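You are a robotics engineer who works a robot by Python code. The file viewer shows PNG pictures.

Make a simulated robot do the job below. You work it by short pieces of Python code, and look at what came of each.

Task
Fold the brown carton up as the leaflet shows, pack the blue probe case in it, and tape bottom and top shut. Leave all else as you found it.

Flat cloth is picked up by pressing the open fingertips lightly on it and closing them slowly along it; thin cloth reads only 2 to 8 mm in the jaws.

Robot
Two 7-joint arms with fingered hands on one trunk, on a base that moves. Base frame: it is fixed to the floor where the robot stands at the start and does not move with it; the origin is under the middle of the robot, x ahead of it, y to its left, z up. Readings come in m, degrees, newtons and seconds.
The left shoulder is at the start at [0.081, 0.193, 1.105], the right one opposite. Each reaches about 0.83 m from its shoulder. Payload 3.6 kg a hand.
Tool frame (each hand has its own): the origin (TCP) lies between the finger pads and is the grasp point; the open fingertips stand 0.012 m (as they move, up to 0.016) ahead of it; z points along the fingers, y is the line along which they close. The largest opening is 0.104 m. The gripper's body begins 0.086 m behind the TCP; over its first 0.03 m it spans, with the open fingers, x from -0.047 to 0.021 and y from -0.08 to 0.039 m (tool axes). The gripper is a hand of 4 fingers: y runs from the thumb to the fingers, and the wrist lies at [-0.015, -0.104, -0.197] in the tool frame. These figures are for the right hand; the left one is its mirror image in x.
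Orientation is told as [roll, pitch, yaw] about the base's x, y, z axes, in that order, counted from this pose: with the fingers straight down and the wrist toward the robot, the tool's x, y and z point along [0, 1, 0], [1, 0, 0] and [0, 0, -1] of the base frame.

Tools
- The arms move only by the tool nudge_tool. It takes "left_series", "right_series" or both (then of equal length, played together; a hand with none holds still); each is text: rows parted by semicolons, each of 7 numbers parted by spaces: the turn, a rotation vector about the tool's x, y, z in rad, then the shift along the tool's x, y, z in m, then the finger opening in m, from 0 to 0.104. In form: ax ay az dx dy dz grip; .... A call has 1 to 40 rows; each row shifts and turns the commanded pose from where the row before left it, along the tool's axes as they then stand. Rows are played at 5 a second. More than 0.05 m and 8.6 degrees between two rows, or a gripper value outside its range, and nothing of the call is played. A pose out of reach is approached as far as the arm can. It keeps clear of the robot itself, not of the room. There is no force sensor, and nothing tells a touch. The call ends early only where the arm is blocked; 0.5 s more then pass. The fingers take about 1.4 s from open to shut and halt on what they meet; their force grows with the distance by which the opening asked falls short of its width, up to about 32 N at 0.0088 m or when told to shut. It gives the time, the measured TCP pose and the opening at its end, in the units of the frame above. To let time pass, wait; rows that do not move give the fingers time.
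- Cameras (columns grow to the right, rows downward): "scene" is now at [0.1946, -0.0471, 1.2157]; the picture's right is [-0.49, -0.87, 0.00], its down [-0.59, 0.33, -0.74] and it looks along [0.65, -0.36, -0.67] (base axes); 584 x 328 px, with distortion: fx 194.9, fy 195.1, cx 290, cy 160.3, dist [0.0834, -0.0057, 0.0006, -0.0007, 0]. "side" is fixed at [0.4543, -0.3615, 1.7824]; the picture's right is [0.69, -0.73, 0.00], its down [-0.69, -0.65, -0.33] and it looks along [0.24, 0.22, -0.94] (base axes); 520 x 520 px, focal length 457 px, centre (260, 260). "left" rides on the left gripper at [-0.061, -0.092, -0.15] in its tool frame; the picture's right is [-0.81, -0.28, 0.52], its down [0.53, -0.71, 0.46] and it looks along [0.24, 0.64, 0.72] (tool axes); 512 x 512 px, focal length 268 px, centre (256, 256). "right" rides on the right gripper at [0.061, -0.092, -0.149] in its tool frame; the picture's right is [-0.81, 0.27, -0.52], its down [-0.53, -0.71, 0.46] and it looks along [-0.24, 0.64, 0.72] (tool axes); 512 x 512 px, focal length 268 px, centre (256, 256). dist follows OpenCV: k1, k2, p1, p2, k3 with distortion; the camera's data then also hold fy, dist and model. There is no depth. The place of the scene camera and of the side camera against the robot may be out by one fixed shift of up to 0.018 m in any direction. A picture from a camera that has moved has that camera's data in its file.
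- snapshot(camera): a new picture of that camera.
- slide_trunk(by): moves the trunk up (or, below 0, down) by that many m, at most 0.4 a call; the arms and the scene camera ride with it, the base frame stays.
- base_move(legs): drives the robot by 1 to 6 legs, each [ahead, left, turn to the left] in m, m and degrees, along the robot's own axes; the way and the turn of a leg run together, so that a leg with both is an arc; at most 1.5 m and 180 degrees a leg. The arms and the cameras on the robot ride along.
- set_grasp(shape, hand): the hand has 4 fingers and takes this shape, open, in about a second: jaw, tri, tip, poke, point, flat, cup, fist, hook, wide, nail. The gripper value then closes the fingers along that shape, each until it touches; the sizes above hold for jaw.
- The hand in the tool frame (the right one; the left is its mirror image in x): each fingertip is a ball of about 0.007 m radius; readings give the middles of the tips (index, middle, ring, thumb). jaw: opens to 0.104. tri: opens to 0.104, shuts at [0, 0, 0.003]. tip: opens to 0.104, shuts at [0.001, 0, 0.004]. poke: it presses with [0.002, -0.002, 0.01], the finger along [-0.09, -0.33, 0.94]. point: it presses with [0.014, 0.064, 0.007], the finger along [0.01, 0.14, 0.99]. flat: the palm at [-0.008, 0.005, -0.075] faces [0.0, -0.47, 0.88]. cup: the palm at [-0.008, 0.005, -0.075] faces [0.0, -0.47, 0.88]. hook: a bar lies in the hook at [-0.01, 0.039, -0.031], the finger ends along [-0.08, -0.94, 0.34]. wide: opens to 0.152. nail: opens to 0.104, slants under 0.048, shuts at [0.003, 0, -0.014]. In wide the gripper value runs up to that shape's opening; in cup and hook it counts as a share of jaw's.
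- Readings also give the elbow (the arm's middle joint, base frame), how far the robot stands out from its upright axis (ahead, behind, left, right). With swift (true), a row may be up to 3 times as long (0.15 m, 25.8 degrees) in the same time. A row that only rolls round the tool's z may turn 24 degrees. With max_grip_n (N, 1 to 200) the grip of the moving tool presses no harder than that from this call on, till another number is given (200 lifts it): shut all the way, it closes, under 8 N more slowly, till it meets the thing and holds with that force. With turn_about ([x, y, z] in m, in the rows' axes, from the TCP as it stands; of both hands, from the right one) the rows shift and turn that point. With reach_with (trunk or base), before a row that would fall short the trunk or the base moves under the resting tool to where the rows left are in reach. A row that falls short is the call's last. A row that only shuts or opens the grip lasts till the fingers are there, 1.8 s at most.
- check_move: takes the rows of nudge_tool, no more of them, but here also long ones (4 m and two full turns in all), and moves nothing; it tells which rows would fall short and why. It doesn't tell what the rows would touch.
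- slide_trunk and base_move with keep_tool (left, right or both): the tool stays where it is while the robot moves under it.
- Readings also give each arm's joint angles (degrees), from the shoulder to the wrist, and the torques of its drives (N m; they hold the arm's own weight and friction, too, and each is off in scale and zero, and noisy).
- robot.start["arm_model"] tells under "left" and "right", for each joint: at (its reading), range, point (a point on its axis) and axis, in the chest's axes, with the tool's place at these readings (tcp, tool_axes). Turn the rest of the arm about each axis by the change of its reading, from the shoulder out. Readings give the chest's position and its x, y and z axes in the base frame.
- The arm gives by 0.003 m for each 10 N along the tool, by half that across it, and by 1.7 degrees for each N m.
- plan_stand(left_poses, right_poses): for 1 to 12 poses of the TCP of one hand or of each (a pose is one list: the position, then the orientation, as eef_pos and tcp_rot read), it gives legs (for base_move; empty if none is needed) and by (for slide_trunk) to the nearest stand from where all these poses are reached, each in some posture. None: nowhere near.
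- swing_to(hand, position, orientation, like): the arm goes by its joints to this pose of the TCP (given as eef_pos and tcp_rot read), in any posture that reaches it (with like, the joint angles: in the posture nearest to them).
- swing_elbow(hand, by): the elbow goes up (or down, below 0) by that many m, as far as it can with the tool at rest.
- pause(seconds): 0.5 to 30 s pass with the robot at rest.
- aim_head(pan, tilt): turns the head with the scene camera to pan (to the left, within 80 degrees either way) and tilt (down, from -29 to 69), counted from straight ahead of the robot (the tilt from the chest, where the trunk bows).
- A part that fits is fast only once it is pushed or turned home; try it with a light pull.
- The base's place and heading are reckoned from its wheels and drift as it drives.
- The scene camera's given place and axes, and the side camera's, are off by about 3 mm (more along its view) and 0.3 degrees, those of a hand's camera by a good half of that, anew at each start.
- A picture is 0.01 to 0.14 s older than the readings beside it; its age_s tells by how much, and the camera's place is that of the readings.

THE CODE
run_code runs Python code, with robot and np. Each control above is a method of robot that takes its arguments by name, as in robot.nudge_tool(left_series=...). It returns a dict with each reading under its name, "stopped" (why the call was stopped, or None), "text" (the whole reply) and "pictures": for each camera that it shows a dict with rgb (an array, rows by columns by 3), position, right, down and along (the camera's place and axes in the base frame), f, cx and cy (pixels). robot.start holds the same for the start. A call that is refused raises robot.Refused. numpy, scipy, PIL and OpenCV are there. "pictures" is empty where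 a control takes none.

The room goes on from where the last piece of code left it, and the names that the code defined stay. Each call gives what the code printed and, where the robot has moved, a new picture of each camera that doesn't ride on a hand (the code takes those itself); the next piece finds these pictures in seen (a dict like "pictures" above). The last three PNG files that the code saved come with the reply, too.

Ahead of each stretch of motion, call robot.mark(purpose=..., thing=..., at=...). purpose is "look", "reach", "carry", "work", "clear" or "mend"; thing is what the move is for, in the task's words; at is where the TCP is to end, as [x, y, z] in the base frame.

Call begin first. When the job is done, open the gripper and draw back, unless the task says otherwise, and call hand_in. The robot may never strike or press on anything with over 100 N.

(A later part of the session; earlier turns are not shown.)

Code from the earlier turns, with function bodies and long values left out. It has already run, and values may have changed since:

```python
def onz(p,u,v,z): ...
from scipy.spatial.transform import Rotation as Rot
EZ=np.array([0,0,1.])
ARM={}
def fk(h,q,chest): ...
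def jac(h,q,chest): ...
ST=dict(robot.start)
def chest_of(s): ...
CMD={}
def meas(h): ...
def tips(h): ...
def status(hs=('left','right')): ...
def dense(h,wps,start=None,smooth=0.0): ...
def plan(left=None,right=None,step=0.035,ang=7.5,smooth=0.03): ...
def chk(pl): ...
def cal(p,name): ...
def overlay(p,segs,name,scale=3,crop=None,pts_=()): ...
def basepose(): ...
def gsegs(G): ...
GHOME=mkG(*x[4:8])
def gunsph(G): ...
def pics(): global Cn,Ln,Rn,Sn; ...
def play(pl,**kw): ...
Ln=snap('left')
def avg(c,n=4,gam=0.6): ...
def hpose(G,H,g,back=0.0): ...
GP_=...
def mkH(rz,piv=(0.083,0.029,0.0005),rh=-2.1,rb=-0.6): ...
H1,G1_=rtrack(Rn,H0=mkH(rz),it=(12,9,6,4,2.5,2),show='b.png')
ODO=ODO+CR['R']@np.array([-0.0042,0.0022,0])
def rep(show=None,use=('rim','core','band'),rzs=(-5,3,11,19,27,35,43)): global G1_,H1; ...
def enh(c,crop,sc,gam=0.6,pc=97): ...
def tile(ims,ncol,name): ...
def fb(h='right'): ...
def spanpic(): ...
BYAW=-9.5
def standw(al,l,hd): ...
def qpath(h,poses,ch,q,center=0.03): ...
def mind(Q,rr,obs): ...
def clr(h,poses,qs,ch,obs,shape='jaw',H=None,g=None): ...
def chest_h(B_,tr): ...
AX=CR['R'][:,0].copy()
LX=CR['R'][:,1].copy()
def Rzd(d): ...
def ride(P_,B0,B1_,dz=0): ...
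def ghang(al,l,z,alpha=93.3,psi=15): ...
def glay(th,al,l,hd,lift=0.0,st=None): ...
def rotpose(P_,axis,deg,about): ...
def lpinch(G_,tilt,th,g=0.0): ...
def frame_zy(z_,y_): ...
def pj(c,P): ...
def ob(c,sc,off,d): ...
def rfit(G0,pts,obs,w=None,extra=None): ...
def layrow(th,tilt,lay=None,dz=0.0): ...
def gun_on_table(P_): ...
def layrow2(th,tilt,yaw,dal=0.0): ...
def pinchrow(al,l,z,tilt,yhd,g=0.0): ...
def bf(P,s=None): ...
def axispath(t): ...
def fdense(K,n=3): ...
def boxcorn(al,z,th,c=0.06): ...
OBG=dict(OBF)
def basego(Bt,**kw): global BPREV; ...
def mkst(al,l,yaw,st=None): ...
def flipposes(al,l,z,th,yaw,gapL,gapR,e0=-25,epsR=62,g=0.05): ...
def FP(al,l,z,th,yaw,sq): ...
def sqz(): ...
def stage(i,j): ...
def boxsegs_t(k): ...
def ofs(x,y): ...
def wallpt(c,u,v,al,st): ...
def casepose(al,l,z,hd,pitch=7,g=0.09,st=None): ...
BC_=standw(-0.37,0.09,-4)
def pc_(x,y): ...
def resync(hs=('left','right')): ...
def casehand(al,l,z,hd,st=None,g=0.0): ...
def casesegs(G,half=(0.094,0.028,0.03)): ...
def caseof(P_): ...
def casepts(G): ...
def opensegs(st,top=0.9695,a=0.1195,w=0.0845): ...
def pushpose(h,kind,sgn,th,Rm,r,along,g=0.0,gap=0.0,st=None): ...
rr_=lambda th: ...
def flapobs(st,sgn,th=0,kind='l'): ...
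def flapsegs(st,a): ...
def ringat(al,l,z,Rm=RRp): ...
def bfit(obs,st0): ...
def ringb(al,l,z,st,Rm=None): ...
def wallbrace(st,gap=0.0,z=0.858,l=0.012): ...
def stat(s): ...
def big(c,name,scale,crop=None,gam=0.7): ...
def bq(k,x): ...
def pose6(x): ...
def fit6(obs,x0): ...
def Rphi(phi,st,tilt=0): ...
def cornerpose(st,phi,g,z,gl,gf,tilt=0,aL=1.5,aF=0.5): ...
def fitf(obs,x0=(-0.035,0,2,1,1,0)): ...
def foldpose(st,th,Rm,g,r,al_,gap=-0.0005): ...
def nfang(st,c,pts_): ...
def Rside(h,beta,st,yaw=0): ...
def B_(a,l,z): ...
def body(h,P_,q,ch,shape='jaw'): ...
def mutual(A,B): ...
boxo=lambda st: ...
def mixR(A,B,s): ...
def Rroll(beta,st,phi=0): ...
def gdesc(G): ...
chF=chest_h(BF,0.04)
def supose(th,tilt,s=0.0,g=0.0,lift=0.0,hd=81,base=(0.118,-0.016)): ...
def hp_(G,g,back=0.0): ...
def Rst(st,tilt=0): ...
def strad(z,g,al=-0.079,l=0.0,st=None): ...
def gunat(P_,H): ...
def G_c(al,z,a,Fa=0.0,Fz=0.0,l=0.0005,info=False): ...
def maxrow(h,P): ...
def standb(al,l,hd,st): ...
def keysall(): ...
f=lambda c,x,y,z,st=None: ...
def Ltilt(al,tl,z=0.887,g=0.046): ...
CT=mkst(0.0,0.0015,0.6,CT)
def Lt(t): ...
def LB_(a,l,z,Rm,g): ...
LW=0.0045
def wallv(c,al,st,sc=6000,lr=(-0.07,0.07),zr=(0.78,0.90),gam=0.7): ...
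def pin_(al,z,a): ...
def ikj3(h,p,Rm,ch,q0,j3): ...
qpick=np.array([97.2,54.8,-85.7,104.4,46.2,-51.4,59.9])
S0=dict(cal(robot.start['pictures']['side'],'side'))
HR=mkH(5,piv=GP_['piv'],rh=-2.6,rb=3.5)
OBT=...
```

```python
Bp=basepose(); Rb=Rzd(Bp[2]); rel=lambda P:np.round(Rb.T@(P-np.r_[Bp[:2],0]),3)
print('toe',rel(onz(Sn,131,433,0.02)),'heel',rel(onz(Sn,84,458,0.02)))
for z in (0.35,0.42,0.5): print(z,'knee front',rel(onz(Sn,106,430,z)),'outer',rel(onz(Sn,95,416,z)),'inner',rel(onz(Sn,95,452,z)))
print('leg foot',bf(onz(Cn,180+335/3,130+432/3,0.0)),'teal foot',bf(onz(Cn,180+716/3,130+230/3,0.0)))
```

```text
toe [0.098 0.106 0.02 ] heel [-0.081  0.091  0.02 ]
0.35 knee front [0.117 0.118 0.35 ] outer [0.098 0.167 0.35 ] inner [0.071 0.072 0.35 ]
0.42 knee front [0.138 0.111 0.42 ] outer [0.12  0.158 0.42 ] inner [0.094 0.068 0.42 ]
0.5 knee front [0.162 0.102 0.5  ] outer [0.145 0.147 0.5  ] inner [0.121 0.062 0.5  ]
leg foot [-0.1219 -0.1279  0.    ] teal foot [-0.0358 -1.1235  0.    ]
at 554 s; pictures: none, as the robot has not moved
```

```python
GP_['d0']=7.0
Rp=[G_c(*k,l=LW) for k in [(-0.150,0.828,47),(-0.162,0.843,51),(-0.168,0.862,56)]]
robot.mark(purpose='clear',thing='tape gun',at=Rp[-1][0].tolist())
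r=play({'right':Rp})
rep(rzs=(-7,-2,3,8,13)); print(bf(G1_['p'],CT))
A_=avg('right',8,1.0); tile([enh(A_,(20,100,240,340),3,0.8,85),wallv(A_,-0.1215,CT)],2,'t.png')
```

```text
F left [ 2.3  0.5 18.9] right [-7.9 -4.9 -3.1] err mm L [ 2.5 -2.3 12.1] R [ 1.4 -2.9 -0.3] gap 0.0413 t 555.3
trk n {'rim': 41, 'core': 35, 'band': 13} rot(h,b,z) vs HE [-3.1  4.3  5.4] tcp in gun [0.0855 0.0275 0.0002]
    roller [-0.2024 -0.0277  0.8623] alpha 56.2 yaw 6.2 roll 0.6
[-0.1686  0.0021  0.8623]
at 555 s; pictures: scene, side, t.png
```

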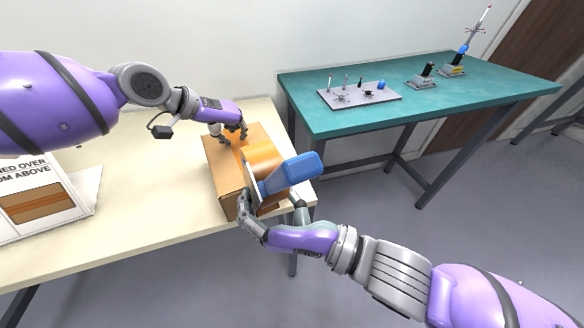

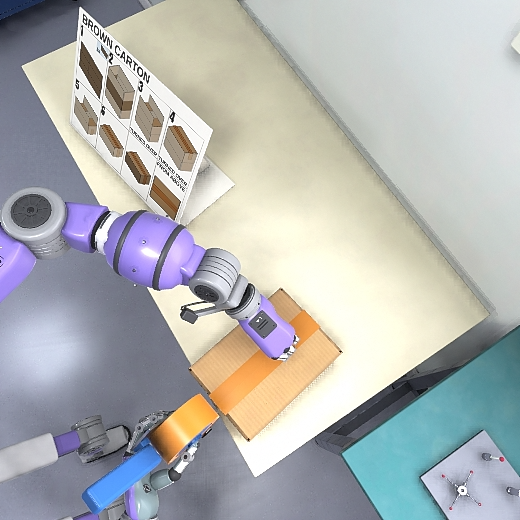

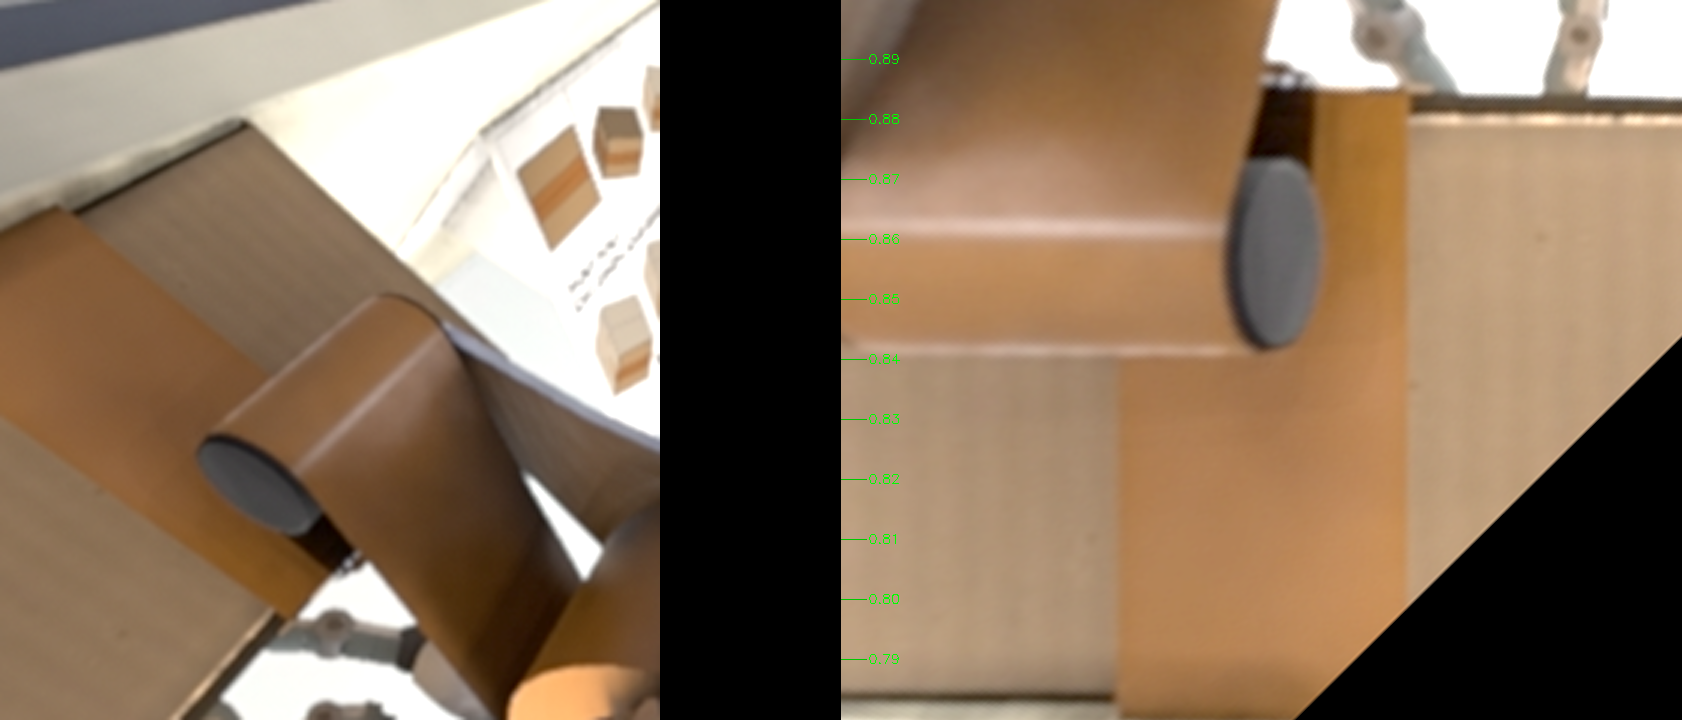

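```python
status(('right',))
B3=standw(-0.38,-0.03,10); B0=basepose(); ch3=chest_h(B3,0.04); ch=chest_of(ST)
Gride=ghang(0.205,0.02,0.932,82,8); Rride=hpose(Gride,H1,0.0); Rr=ride(Rride,B3,B0)
Gt=glay(62,0.275,0.04,95,0.003)
Lg=supose(62,12,hd=95,base=(0.275,0.04),g=0.055)[1]
Lride=(Lg[0]+EZ*0.06+LX*0.10-AX*0.06,Lg[1],0.055); Lr=ride(Lride,B3,B0); print(bf(Rr[0]),bf(Lr[0]))
L0=tuple(CMD['left'])
Wr=[G_c(-0.165,0.895,62,l=-0.005),(G_c(-0.14,0.928,70,l=-0.03)[0],mixR(G_c(-0.14,0.928,70)[1],Rr[1],0.3),0.0),Rr]
Wl=[(L0[0]+EZ*0.04,L0[1],0.03),(L0[0]+EZ*0.12+LX*0.05,mixR(L0[1],Lr[1],0.45),0.045),Lr]
pl=plan(left=Wl,right=Wr,step=0.03,ang=6.5,smooth=0.02)
ql=qpath('left',pl['left'],ch,np.array(ST['left_joint angles'])); qr=qpath('right',pl['right'],ch,np.array(ST['right_joint angles']))
for k in range(len(ql)):
    A=body('left',pl['left'][k],ql[k][0],ch,'tip'); B=body('right',(*pl['right'][k][:2],0.05),qr[k][0],ch); Gs=gunsph(gunat(pl['right'][k],H1))
    print(k,int(ql[k][2]),int(qr[k][2]),mind(*Gs,{'box':OBT['box']}),mind(*B,{x:OBT[x] for x in('box','teal')}),'mut %.3f gun %.3f'%(mutual(A,B),mutual(A,Gs)),mind(*A,{'leaflet':OBT['leaflet']}))
# the ride
worst={}
for s in np.linspace(0,1,9):
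    Bs=B0+(B3-B0)*s; chs=chest_h(Bs,0.04)
    PLs=ride(Lr,B0,Bs); PRs=ride(Rr,B0,Bs)
    for nm,S_s in (('L',body('left',PLs,ql[-1][0],chs,'tip')),('R',body('right',(*PRs[:2],0.05),qr[-1][0],chs)),('G',gunsph(gunat(PRs,H1)))):
        for k,v in mind(*S_s,OBT).items(): worst[(nm,k)]=min(worst.get((nm,k),1),v)
print({k:v for k,v in worst.items() if v<0.12}); print(chk(pl))
```

```text
right pos [ 0.3447 -0.2848  0.9485] rpy [-99.4   4.7  86.6] err mm [ 0.9 -3.1 -0.3] deg [-0.5  0.3  0.5] gap 0.0413
   q [34.1, 47.5, -44.5, 135.7, 14.8, -4.5, -78.9] tau [8.17, 3.92, 5.88, 5.89, -0.27, 2.1, -0.09]
t 555.3 base [-0.0318, -0.1098, -24.4] chest [0.0187, -0.1375, 1.1517] [0.7877, -0.3589, -0.5008]
[-0.0611 -0.1258  1.0205] [0.0501 0.0679 1.1087]
0 59 5 {'box': 0.027} {'box': 0.086, 'teal': 0.264} mut 0.144 gun 0.105 {'leaflet': 0.22}
1 54 3 {'box': 0.028} {'box': 0.095, 'teal': 0.26} mut 0.140 gun 0.105 {'leaflet': 0.225}
2 53 1 {'box': 0.027} {'box': 0.101, 'teal': 0.255} mut 0.136 gun 0.101 {'leaflet': 0.23}
3 52 1 {'box': 0.028} {'box': 0.108, 'teal': 0.248} mut 0.135 gun 0.097 {'leaflet': 0.235}
4 50 2 {'box': 0.031} {'box': 0.113, 'teal': 0.24} mut 0.140 gun 0.098 {'leaflet': 0.242}
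5 49 4 {'box': 0.03} {'box': 0.116, 'teal': 0.227} mut 0.147 gun 0.105 {'leaflet': 0.249}
6 47 6 {'box': 0.029} {'box': 0.116, 'teal': 0.213} mut 0.152 gun 0.112 {'leaflet': 0.255}
7 45 9 {'box': 0.03} {'box': 0.116, 'teal': 0.2} mut 0.156 gun 0.121 {'leaflet': 0.26}
8 43 12 {'box': 0.031} {'box': 0.117, 'teal': 0.187} mut 0.157 gun 0.132 {'leaflet': 0.266}
9 40 16 {'box': 0.031} {'box': 0.117, 'teal': 0.176} mut 0.161 gun 0.145 {'leaflet': 0.271}
10 38 19 {'box': 0.032} {'box': 0.117, 'teal': 0.165} mut 0.166 gun 0.161 {'leaflet': 0.278}
11 35 23 {'box': 0.033} {'box': 0.117, 'teal': 0.156} mut 0.171 gun 0.169 {'leaflet': 0.284}
{('R', 'box'): 0.107, ('R', 'teal'): 0.06, ('G', 'box'): 0.033, ('G', 'teal'): 0.108}
check 12 rows: every row is in reach
left fingertips at the last pose, as now bent (base frame): [[0.651, -0.244, 1.105], [0.64, -0.216, 1.153], [0.646, -0.199, 1.157], [0.617, -0.224, 1.105]]
right fingertips at the last pose, as now bent (base frame): [[0.51, -0.38, 1.01], [0.514, -0.381, 1.027], [0.516, -0.382, 1.043], [0.485, -0.437, 1.021]]
True
at 555 s; pictures: scene, side
```

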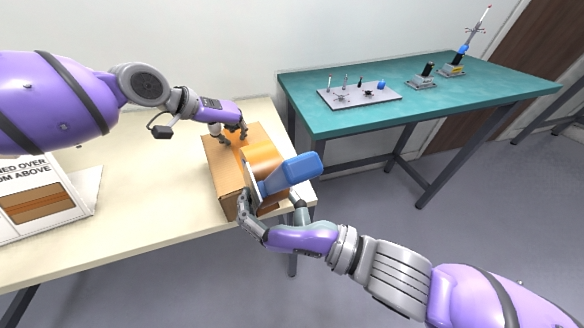

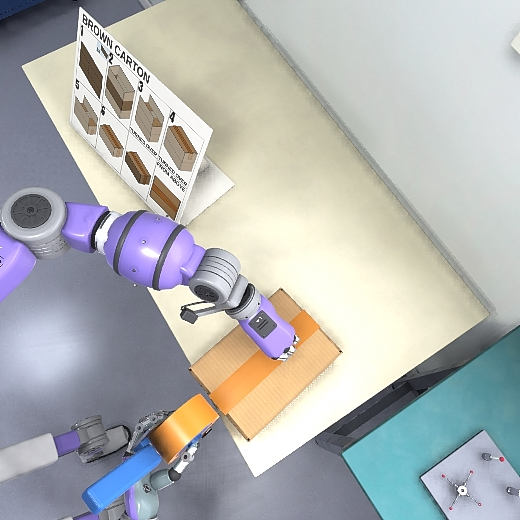

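```python
Wr=[G_c(-0.156,0.895,57,l=-0.022),(G_c(-0.12,0.928,64,l=-0.055)[0],mixR(G_c(-0.12,0.928,64)[1],Rr[1],0.2),0.0),Rr]
pl=plan(left=Wl,right=Wr,step=0.03,ang=6.5,smooth=0.015)
qr=qpath('right',pl['right'],ch,np.array(ST['right_joint angles']))
mg=[int(q[2]) for q in qr]; cl=[mind(*gunsph(gunat(P_,H1)),{'box':OBT['box']})['box'] for P_ in pl['right']]; print(mg,cl)
if min(mg)>=4 and min(cl)>0.015 and chk(pl):
    robot.mark(purpose='carry',thing='tape gun',at=Rride[0].tolist())
    r=play(pl)
    rep(rzs=(-2,3,8,13)); status()
    overlay(Rn,gsegs(G1_),'r.png',scale=2); big(Ln,'l.png',2)
```

```text
[7, 6, 5, 5, 6, 7, 8, 10, 13, 16, 19, 23] [0.024, 0.022, 0.019, 0.017, 0.021, 0.026, 0.028, 0.029, 0.03, 0.031, 0.032, 0.033]
check 12 rows: every row is in reach
left fingertips at the last pose, as now bent (base frame): [[0.65, -0.244, 1.104], [0.64, -0.216, 1.153], [0.646, -0.2, 1.157], [0.617, -0.224, 1.105]]
right fingertips at the last pose, as now bent (base frame): [[0.51, -0.38, 1.01], [0.514, -0.381, 1.027], [0.517, -0.382, 1.043], [0.485, -0.437, 1.021]]
F left [-0.6  0.3  0.5] right [-2.6  0.8 -4.1] err mm L [-0.4  0.3 -1.2] R [ 2.8 -4.2 -1. ] gap 0.041 t 558.9
trk n {'rim': 39, 'core': 35, 'band': 14} rot(h,b,z) vs HE [-2.6  4.1  8.7] tcp in gun [ 0.0853  0.027  -0.0005]
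    roller [-0.0779 -0.125   0.9324] alpha 85.9 yaw -16.5 roll -0.8
left pos [ 0.6342 -0.2326  1.1075] rpy [-11.8  -0.2 -29.2] err mm [-0.3  0.4 -1.2] deg [ 0.1 -0.3  0.2] gap 0.0544
   q [140.4, 41.3, -93.7, 76.9, 91.4, -65.7, 37.1] tau [15.43, -1.47, 5.99, 0.21, 0.01, 0.58, 0.01]
right pos [ 0.495  -0.4103  1.0195] rpy [-73.1   5.2  66. ] err mm [ 2.1 -4.6 -1. ] deg [-0.3  0.3  0.2] gap 0.041
   q [73.3, 35.3, -40.2, 120.7, 34.7, -52.9, -58.6] tau [17.1, 2.58, 9.86, 3.43, -0.94, 1.86, -0.09]
t 558.9 base [-0.0318, -0.1098, -24.4] chest [0.0197, -0.1391, 1.1506] [0.787, -0.3586, -0.5021]
at 559 s; pictures: scene, side, r.png, l.png
```

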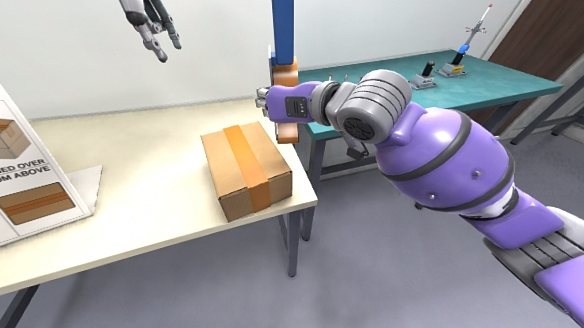

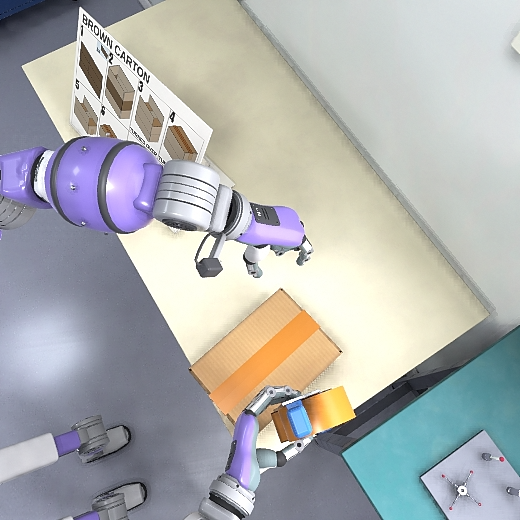

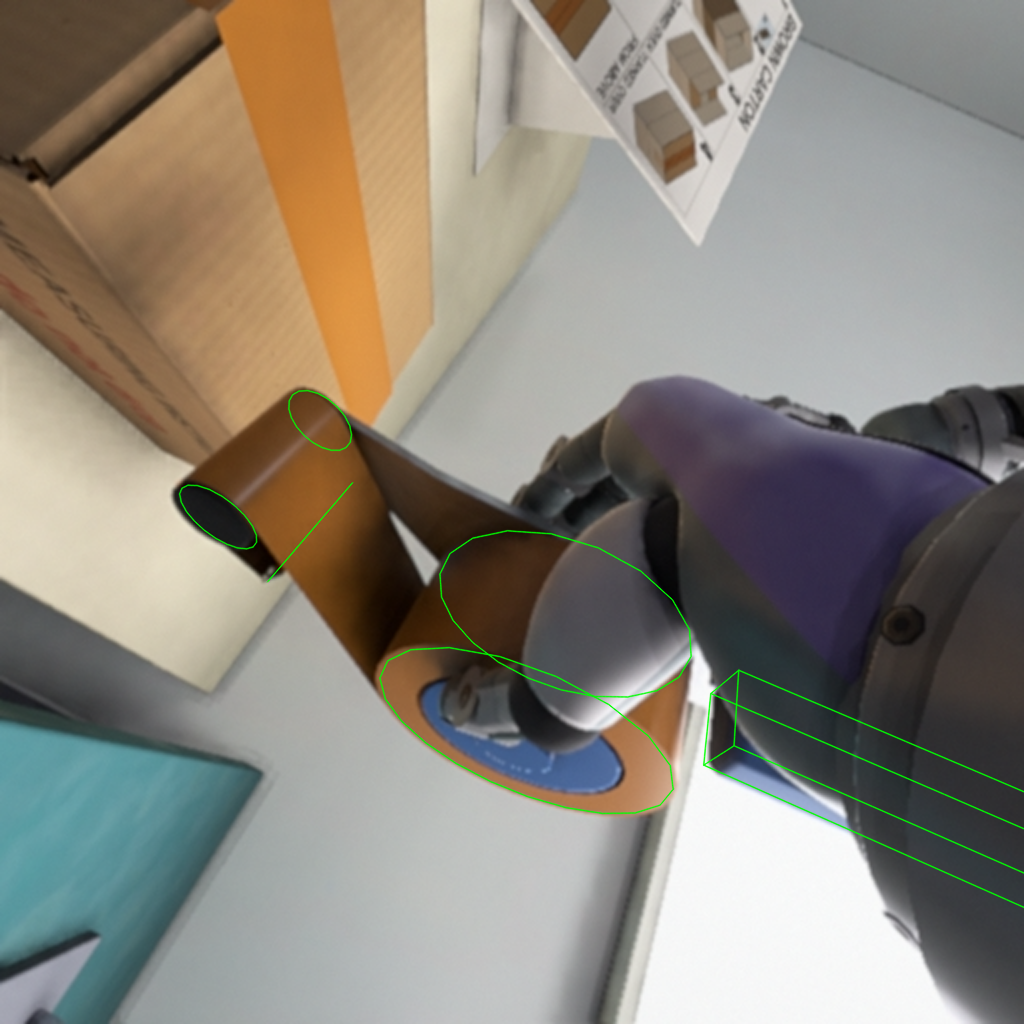

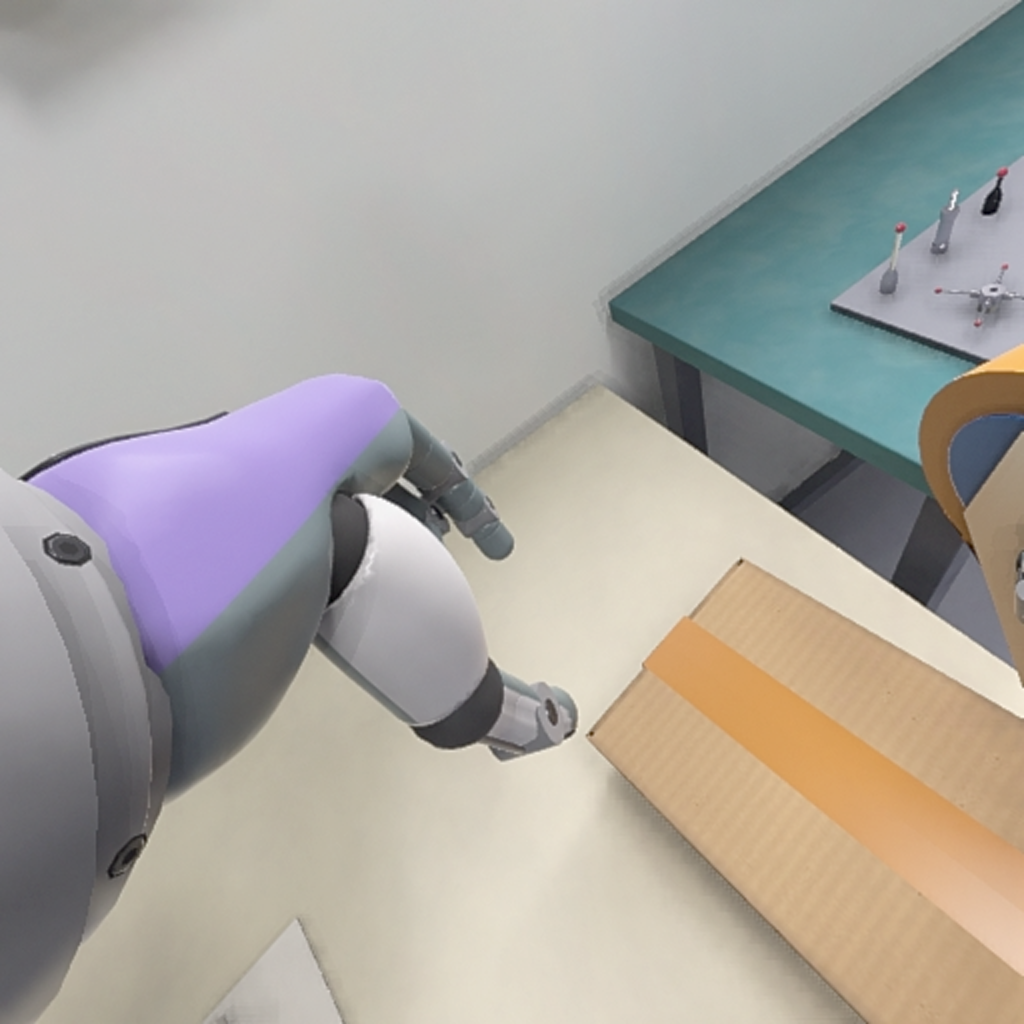

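```python
qLa=np.array(ST['left_joint angles']); qRa=np.array(ST['right_joint angles']); worst={}
for s in np.linspace(0,1,9):
    Bs=B0+(B3-B0)*s; chs=chest_h(Bs,0.04)
    PLs=ride((*meas('left'),0.055),B0,Bs); PRs=ride((*meas('right'),0.05),B0,Bs)
    for nm,S_s in (('L',body('left',PLs,qLa,chs,'tip')),('R',body('right',PRs,qRa,chs)),('G',gunsph(gunat(PRs,H1)))):
        for k,v in mind(*S_s,OBT).items(): worst[(nm,k)]=min(worst.get((nm,k),1),v)
print({k:v for k,v in worst.items() if v<0.12},ST['right_elbow'],bf(fk('right',qRa,ch3)[2][3]))
```

```text
{('R', 'box'): 0.108, ('R', 'teal'): 0.034, ('G', 'box'): 0.033, ('G', 'teal'): 0.106} [0.0676, -0.5521, 0.9656] [-0.05   -0.3349  0.9724]
at 559 s; pictures: none, as the robot has not moved
```

```python
import inspect
print(B0,B3,Rride)
status()
pics()
big(Sn,'s.png',2)
big(Cn,'c.png',2)
```

```text
[ -0.0318  -0.1098 -24.4   ] [ 0.1942 -0.2585  0.5   ] (array([ 0.7947, -0.306 ,  1.0205]), array([[-0.2866, -0.0124,  0.958 ],
       [-0.0834,  0.9964, -0.012 ],
       [-0.9544, -0.0833, -0.2867]]), 0.0)
left pos [ 0.6342 -0.2326  1.1075] rpy [-11.8  -0.2 -29.2] err mm [-0.3  0.4 -1.2] deg [ 0.1 -0.3  0.2] gap 0.0544
   q [140.4, 41.3, -93.7, 76.9, 91.4, -65.7, 37.1] tau [15.43, -1.47, 5.99, 0.21, 0.01, 0.58, 0.01]
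right pos [ 0.495  -0.4103  1.0195] rpy [-73.1   5.2  66. ] err mm [ 2.1 -4.6 -1. ] deg [-0.3  0.3  0.2] gap 0.041
   q [73.3, 35.3, -40.2, 120.7, 34.7, -52.9, -58.6] tau [17.1, 2.58, 9.86, 3.43, -0.94, 1.86, -0.09]
t 558.9 base [-0.0318, -0.1098, -24.4] chest [0.0197, -0.1391, 1.1506] [0.787, -0.3586, -0.5021]
at 559 s; pictures: s.png, c.png
```

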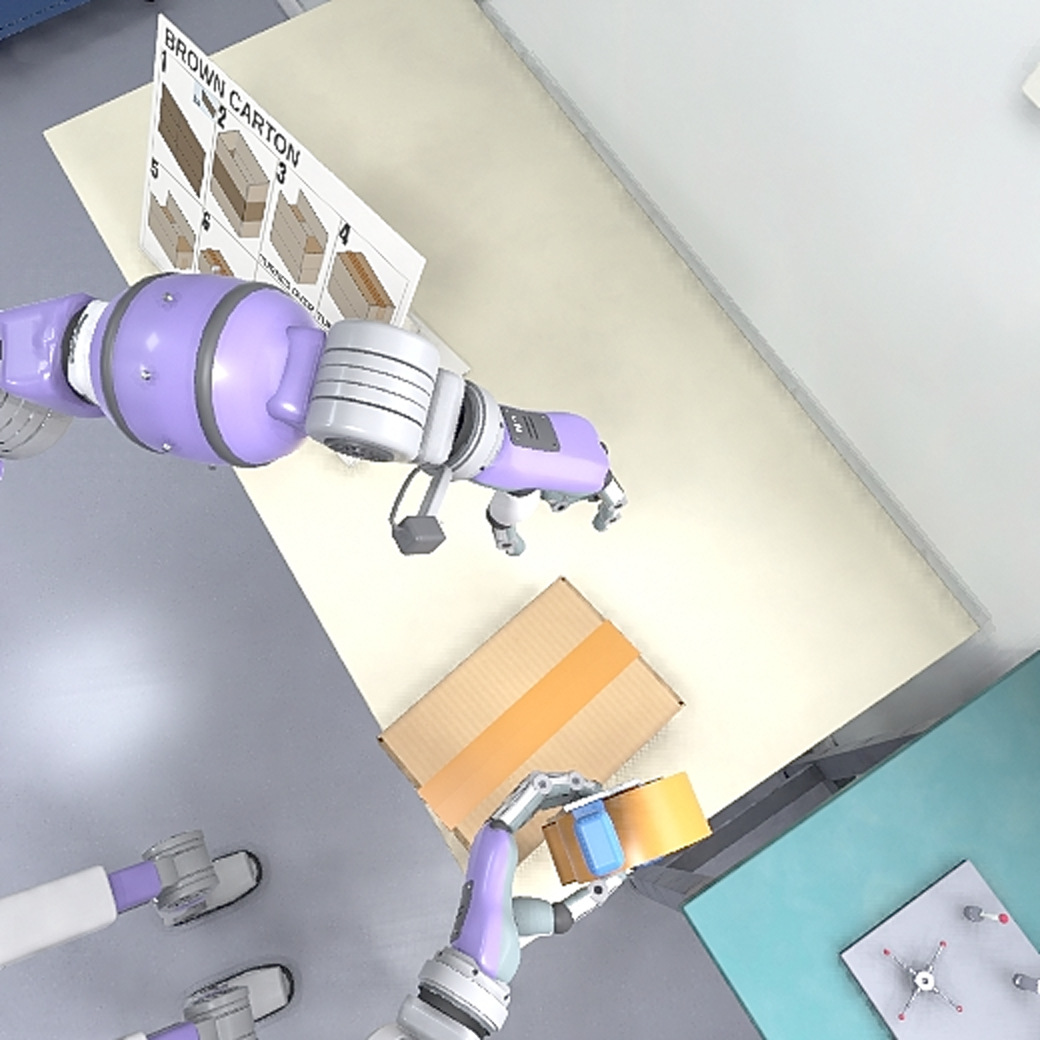

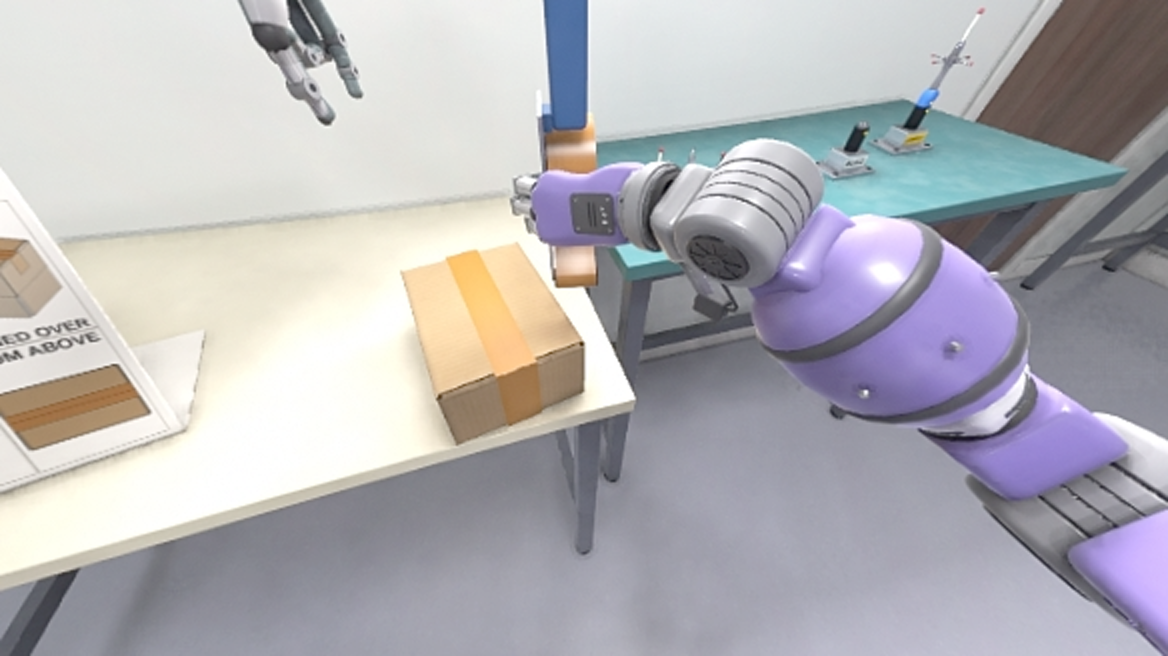

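```python
robot.mark(purpose='carry',thing='tape gun',at=Rride[0].tolist())
basego(B3)
status()
rep(rzs=(-2,3,8,13))
print(gdesc(G1_))
big(Sn,'s.png',2)
big(Cn,'c.png',2)
overlay(Rn,gsegs(G1_),'r.png',2)
```

```text
STOPPED stopped in leg 1: the robot was blocked (the scanner: something stands in the base's way); the commanded pose is now the measured one
stopped in leg 1: the robot was blocked (the scanner: something stands in the base's way); the commanded pose is now the measured one [ 0.1846 -0.2596 -1.3   ] [ 0.1942 -0.2585  0.5   ]
left pos [ 0.8418 -0.1092  1.1065] rpy [-11.9  -0.2  -6.1] err mm [-0.5  0.2 -1.2] deg [ 0.2 -0.2  0.2] gap 0.0546
   q [140.4, 41.2, -93.7, 76.8, 91.4, -65.6, 37.0] tau [15.87, -1.85, 5.92, 0.39, 0.0, 0.42, 0.05]
right pos [ 0.7834 -0.3276  1.0201] rpy [-73.2   5.2  89. ] err mm [ 3.7 -3.4 -1. ] deg [-0.4  0.2  0.2] gap 0.0413
   q [73.3, 35.2, -40.3, 120.7, 34.6, -52.9, -58.6] tau [16.66, 2.39, 9.83, 3.51, -0.97, 1.86, -0.07]
t 565.5 base [0.1846, -0.2596, -1.3] chest [0.242, -0.264, 1.1507] [0.8645, -0.0215, -0.5021]
F left [ 0.1 -0.   0.3] right [-2.7 -0.3 -4. ] err mm L [-0.5  0.1 -1.2] R [ 4.2 -2.8 -1. ] gap 0.0413 t 565.5
trk n {'rim': 39, 'core': 35, 'band': 14} rot(h,b,z) vs HE [-2.4  3.9  9.4] tcp in gun [ 0.0842  0.0267 -0.0006]
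    roller [ 0.1918 -0.0041  0.9343] alpha 86.0 yaw 6.7 roll -0.9
roller [ 0.1918 -0.0041  0.9343] h [-0.07  0.01  1.  ] b [0.99 0.12 0.07]
at 565 s; pictures: scene, side, s.png, c.png, r.png
```

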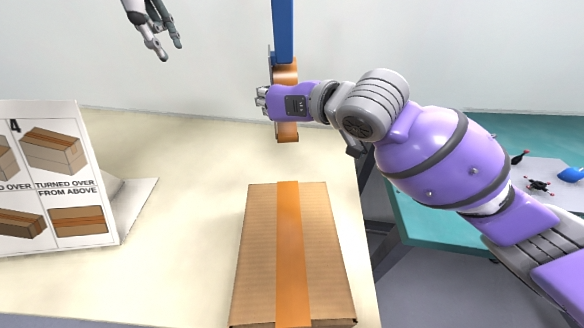

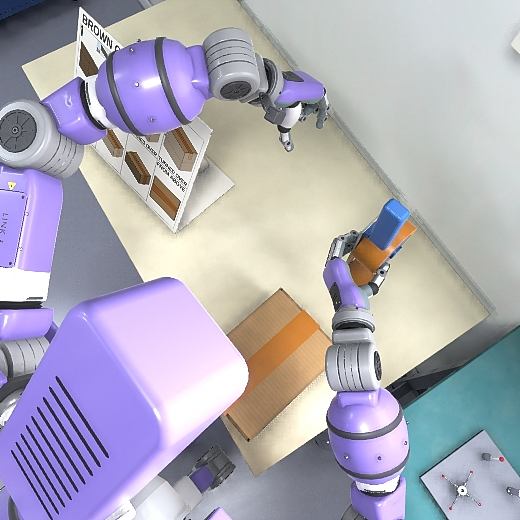

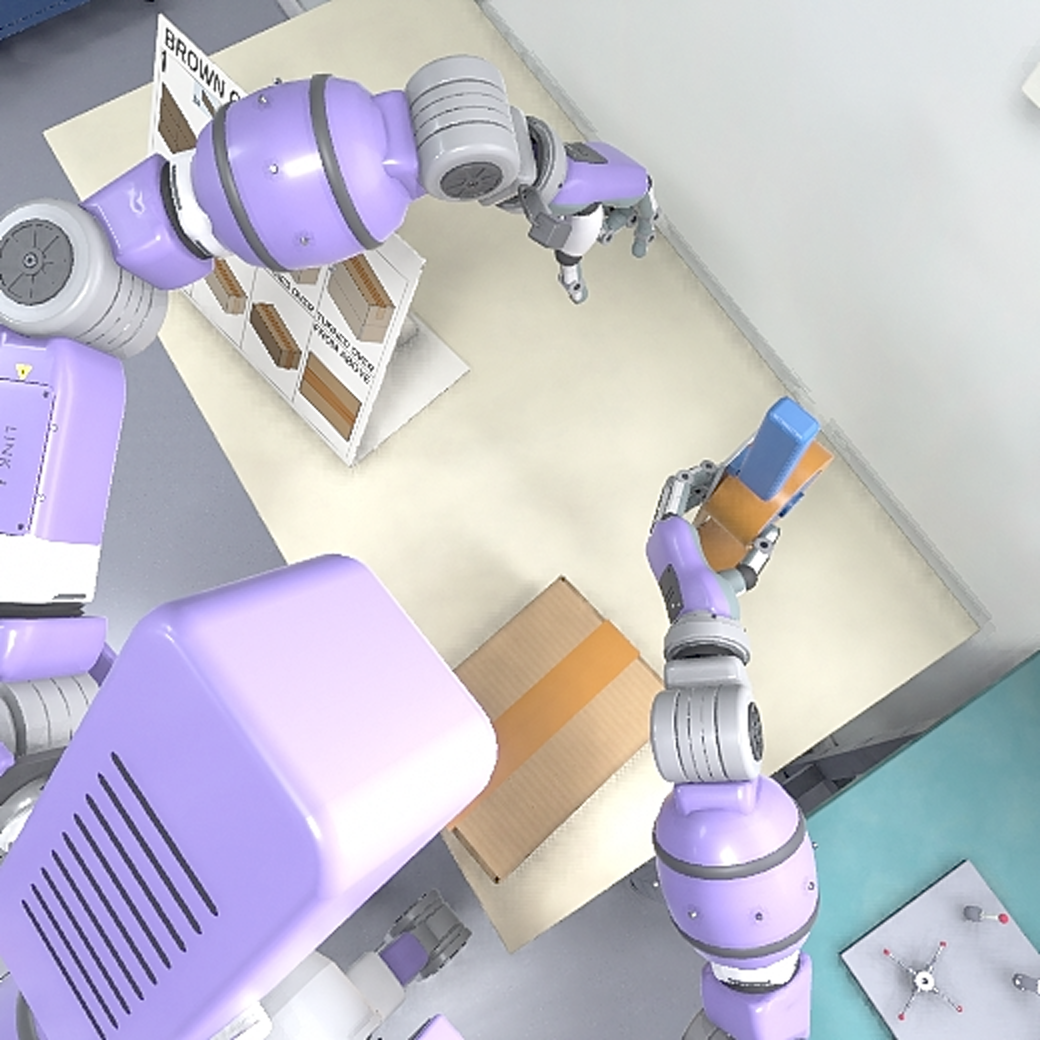

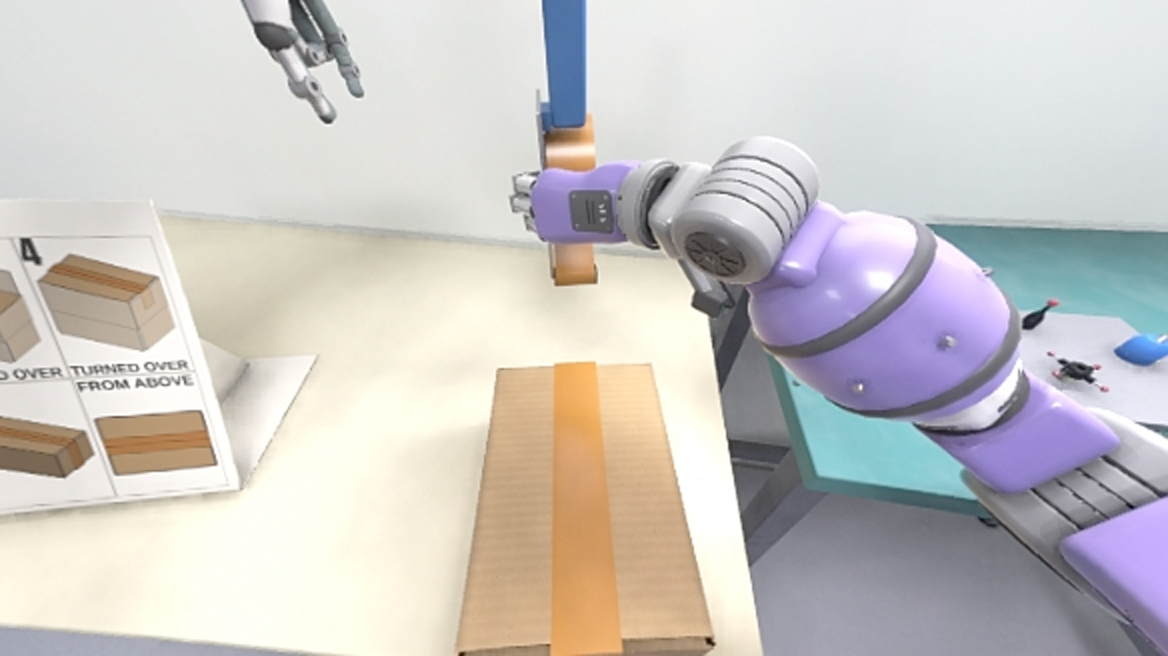

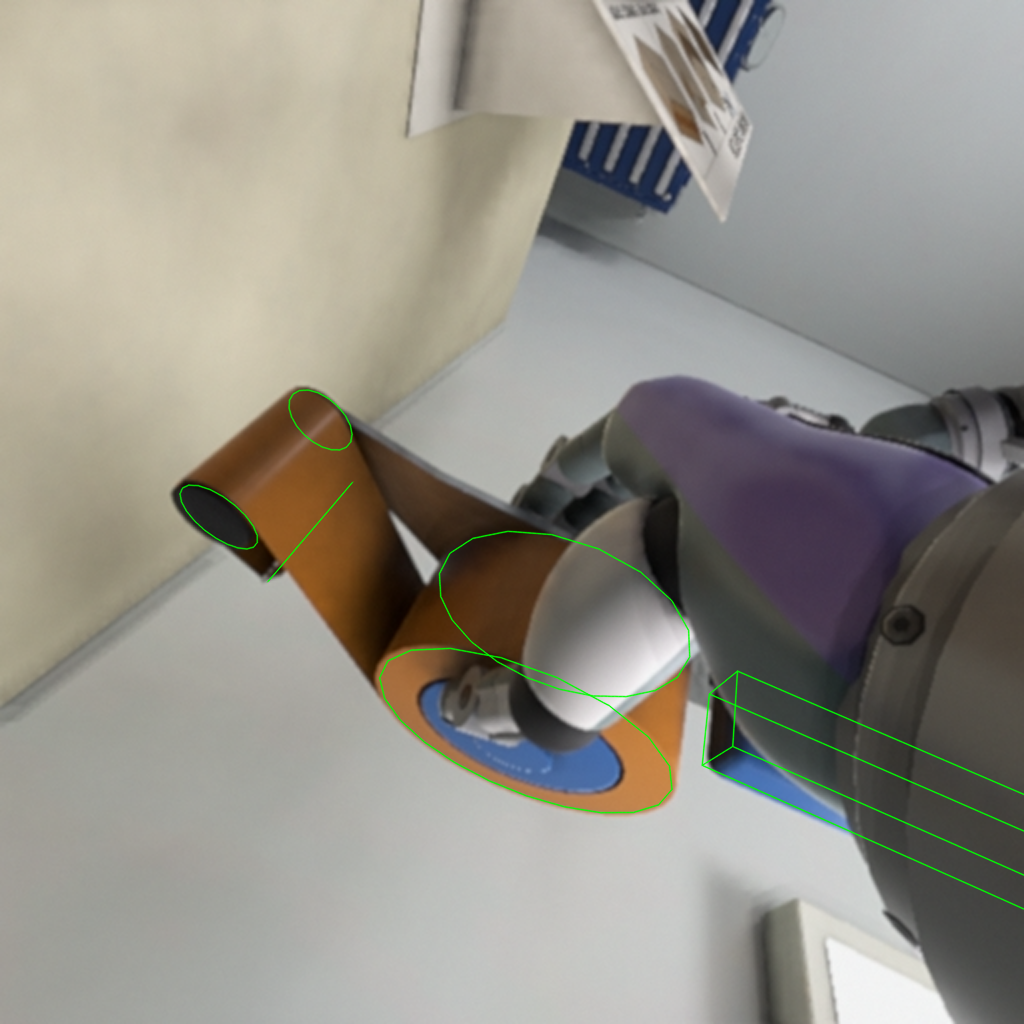

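```python
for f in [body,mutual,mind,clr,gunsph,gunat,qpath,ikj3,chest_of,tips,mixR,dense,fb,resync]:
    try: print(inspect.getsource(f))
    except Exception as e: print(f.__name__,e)
print(OBT.keys(), {k:np.shape(v) if not callable(v) else 'fn' for k,v in OBT.items()})
print(gdesc(GHOME), ST['right_elbow'] if 'right_elbow' in ST else [k for k in ST])
overlay(Sn,gsegs(G1_)+gsegs(GHOME),'s.png',3,(200,60,480,340),pts_=list(tips('left'))+list(tips('right')))
s0=dict(cal(robot.start['pictures']['side'],'side'));s0['position']=np.array(s0['position'])+ODO
overlay(s0,gsegs(GHOME),'s0.png',3,(200,60,480,340))
overlay(Cn,gsegs(G1_)+gsegs(GHOME),'c.png',2)
```

```text
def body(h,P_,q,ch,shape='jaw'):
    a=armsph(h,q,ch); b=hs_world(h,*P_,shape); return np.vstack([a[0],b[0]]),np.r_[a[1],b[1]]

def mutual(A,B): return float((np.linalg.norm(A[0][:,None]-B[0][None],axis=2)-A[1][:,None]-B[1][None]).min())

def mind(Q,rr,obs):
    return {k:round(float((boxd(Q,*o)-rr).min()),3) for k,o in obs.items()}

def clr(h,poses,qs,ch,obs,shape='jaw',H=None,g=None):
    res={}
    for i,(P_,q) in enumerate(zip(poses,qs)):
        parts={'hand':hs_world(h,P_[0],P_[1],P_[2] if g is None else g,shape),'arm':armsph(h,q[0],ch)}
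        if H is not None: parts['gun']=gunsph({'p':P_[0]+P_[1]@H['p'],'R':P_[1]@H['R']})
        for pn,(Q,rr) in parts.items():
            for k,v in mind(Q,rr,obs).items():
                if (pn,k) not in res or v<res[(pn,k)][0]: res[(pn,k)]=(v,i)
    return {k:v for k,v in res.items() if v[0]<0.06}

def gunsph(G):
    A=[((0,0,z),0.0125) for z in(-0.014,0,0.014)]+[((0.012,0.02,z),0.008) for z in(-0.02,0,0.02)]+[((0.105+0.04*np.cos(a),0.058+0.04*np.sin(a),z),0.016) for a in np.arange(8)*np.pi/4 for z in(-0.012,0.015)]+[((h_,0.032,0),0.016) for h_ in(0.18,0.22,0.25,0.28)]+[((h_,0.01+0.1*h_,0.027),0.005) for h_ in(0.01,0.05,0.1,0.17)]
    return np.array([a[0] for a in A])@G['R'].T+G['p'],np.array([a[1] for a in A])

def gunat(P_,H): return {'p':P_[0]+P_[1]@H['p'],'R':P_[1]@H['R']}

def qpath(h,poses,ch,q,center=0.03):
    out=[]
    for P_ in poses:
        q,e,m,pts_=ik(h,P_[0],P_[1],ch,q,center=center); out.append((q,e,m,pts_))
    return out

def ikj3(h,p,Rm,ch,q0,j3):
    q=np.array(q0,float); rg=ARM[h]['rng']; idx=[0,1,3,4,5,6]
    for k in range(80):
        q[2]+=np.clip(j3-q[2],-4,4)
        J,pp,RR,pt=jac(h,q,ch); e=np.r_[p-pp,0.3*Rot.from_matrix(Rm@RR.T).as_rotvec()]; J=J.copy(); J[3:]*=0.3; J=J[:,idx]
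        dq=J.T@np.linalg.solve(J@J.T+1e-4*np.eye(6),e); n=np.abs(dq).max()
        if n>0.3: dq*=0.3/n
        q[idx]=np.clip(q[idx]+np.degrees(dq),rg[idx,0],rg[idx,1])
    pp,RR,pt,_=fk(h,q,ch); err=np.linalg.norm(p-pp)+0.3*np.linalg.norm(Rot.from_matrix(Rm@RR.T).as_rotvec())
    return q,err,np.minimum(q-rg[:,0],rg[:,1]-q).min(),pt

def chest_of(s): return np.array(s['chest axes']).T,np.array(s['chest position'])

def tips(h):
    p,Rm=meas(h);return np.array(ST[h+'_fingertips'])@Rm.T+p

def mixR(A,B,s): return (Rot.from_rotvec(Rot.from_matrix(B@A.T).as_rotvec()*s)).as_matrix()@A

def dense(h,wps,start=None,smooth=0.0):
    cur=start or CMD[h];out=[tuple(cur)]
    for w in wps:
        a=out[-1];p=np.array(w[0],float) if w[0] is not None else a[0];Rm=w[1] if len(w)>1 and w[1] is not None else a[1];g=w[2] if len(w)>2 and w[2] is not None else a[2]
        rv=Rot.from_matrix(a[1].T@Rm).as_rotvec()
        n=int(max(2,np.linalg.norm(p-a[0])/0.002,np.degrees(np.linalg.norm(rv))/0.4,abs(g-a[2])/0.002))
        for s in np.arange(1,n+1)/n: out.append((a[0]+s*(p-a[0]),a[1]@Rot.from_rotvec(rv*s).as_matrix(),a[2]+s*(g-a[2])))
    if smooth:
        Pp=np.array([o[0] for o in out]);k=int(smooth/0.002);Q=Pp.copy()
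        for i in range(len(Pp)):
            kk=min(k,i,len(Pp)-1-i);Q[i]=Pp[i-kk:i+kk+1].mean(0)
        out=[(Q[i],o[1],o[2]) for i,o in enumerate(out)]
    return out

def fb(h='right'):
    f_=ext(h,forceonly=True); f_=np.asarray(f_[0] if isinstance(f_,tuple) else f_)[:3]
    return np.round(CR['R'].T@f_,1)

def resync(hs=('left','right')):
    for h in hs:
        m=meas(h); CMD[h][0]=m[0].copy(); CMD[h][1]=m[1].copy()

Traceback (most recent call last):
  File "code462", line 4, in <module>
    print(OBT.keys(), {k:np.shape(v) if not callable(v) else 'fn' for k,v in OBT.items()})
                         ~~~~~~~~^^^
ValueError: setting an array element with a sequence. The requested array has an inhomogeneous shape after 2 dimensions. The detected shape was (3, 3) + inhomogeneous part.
at 565 s; pictures: none, as the robot has not moved
```

```python
print(gdesc(GHOME), [k for k in ST])
overlay(Sn,gsegs(G1_)+gsegs(GHOME),'s.png',3,(200,60,480,340),pts_=list(tips('left'))+list(tips('right')))
s0=dict(cal(robot.start['pictures']['side'],'side'));s0['position']=np.array(s0['position'])+ODO
overlay(s0,gsegs(GHOME),'s0.png',3,(200,60,480,340))
overlay(Cn,gsegs(G1_)+gsegs(GHOME),'c.png',2)
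```

```text
roller [0.2812 0.0853 0.807 ] h [-0.08  1.    0.  ] b [1.   0.08 0.  ] ['stopped', 'text', 't', 'left_eef_pos', 'left_tcp_rot', 'left_finger_gap', 'left_shape', 'left_fingertips', 'left_joint angles', 'left_joint torques', 'left_elbow', 'right_eef_pos', 'right_tcp_rot', 'right_finger_gap', 'right_shape', 'right_fingertips', 'right_joint angles', 'right_joint torques', 'right_elbow', 'trunk travel left (down, up)', 'robot x, y, heading', 'stands out', 'chest position', 'chest axes', 'head pan, tilt', 'arm_model', "left joints allow a turn about the tool's z of", "right joints allow a turn about the tool's z of", 'taken', 'stopped in row 9 (left hand)', 'right hand out of reach, approached as far as the arm can', 'stopped in leg 1']
at 565 s; pictures: s.png, s0.png, c.png
```

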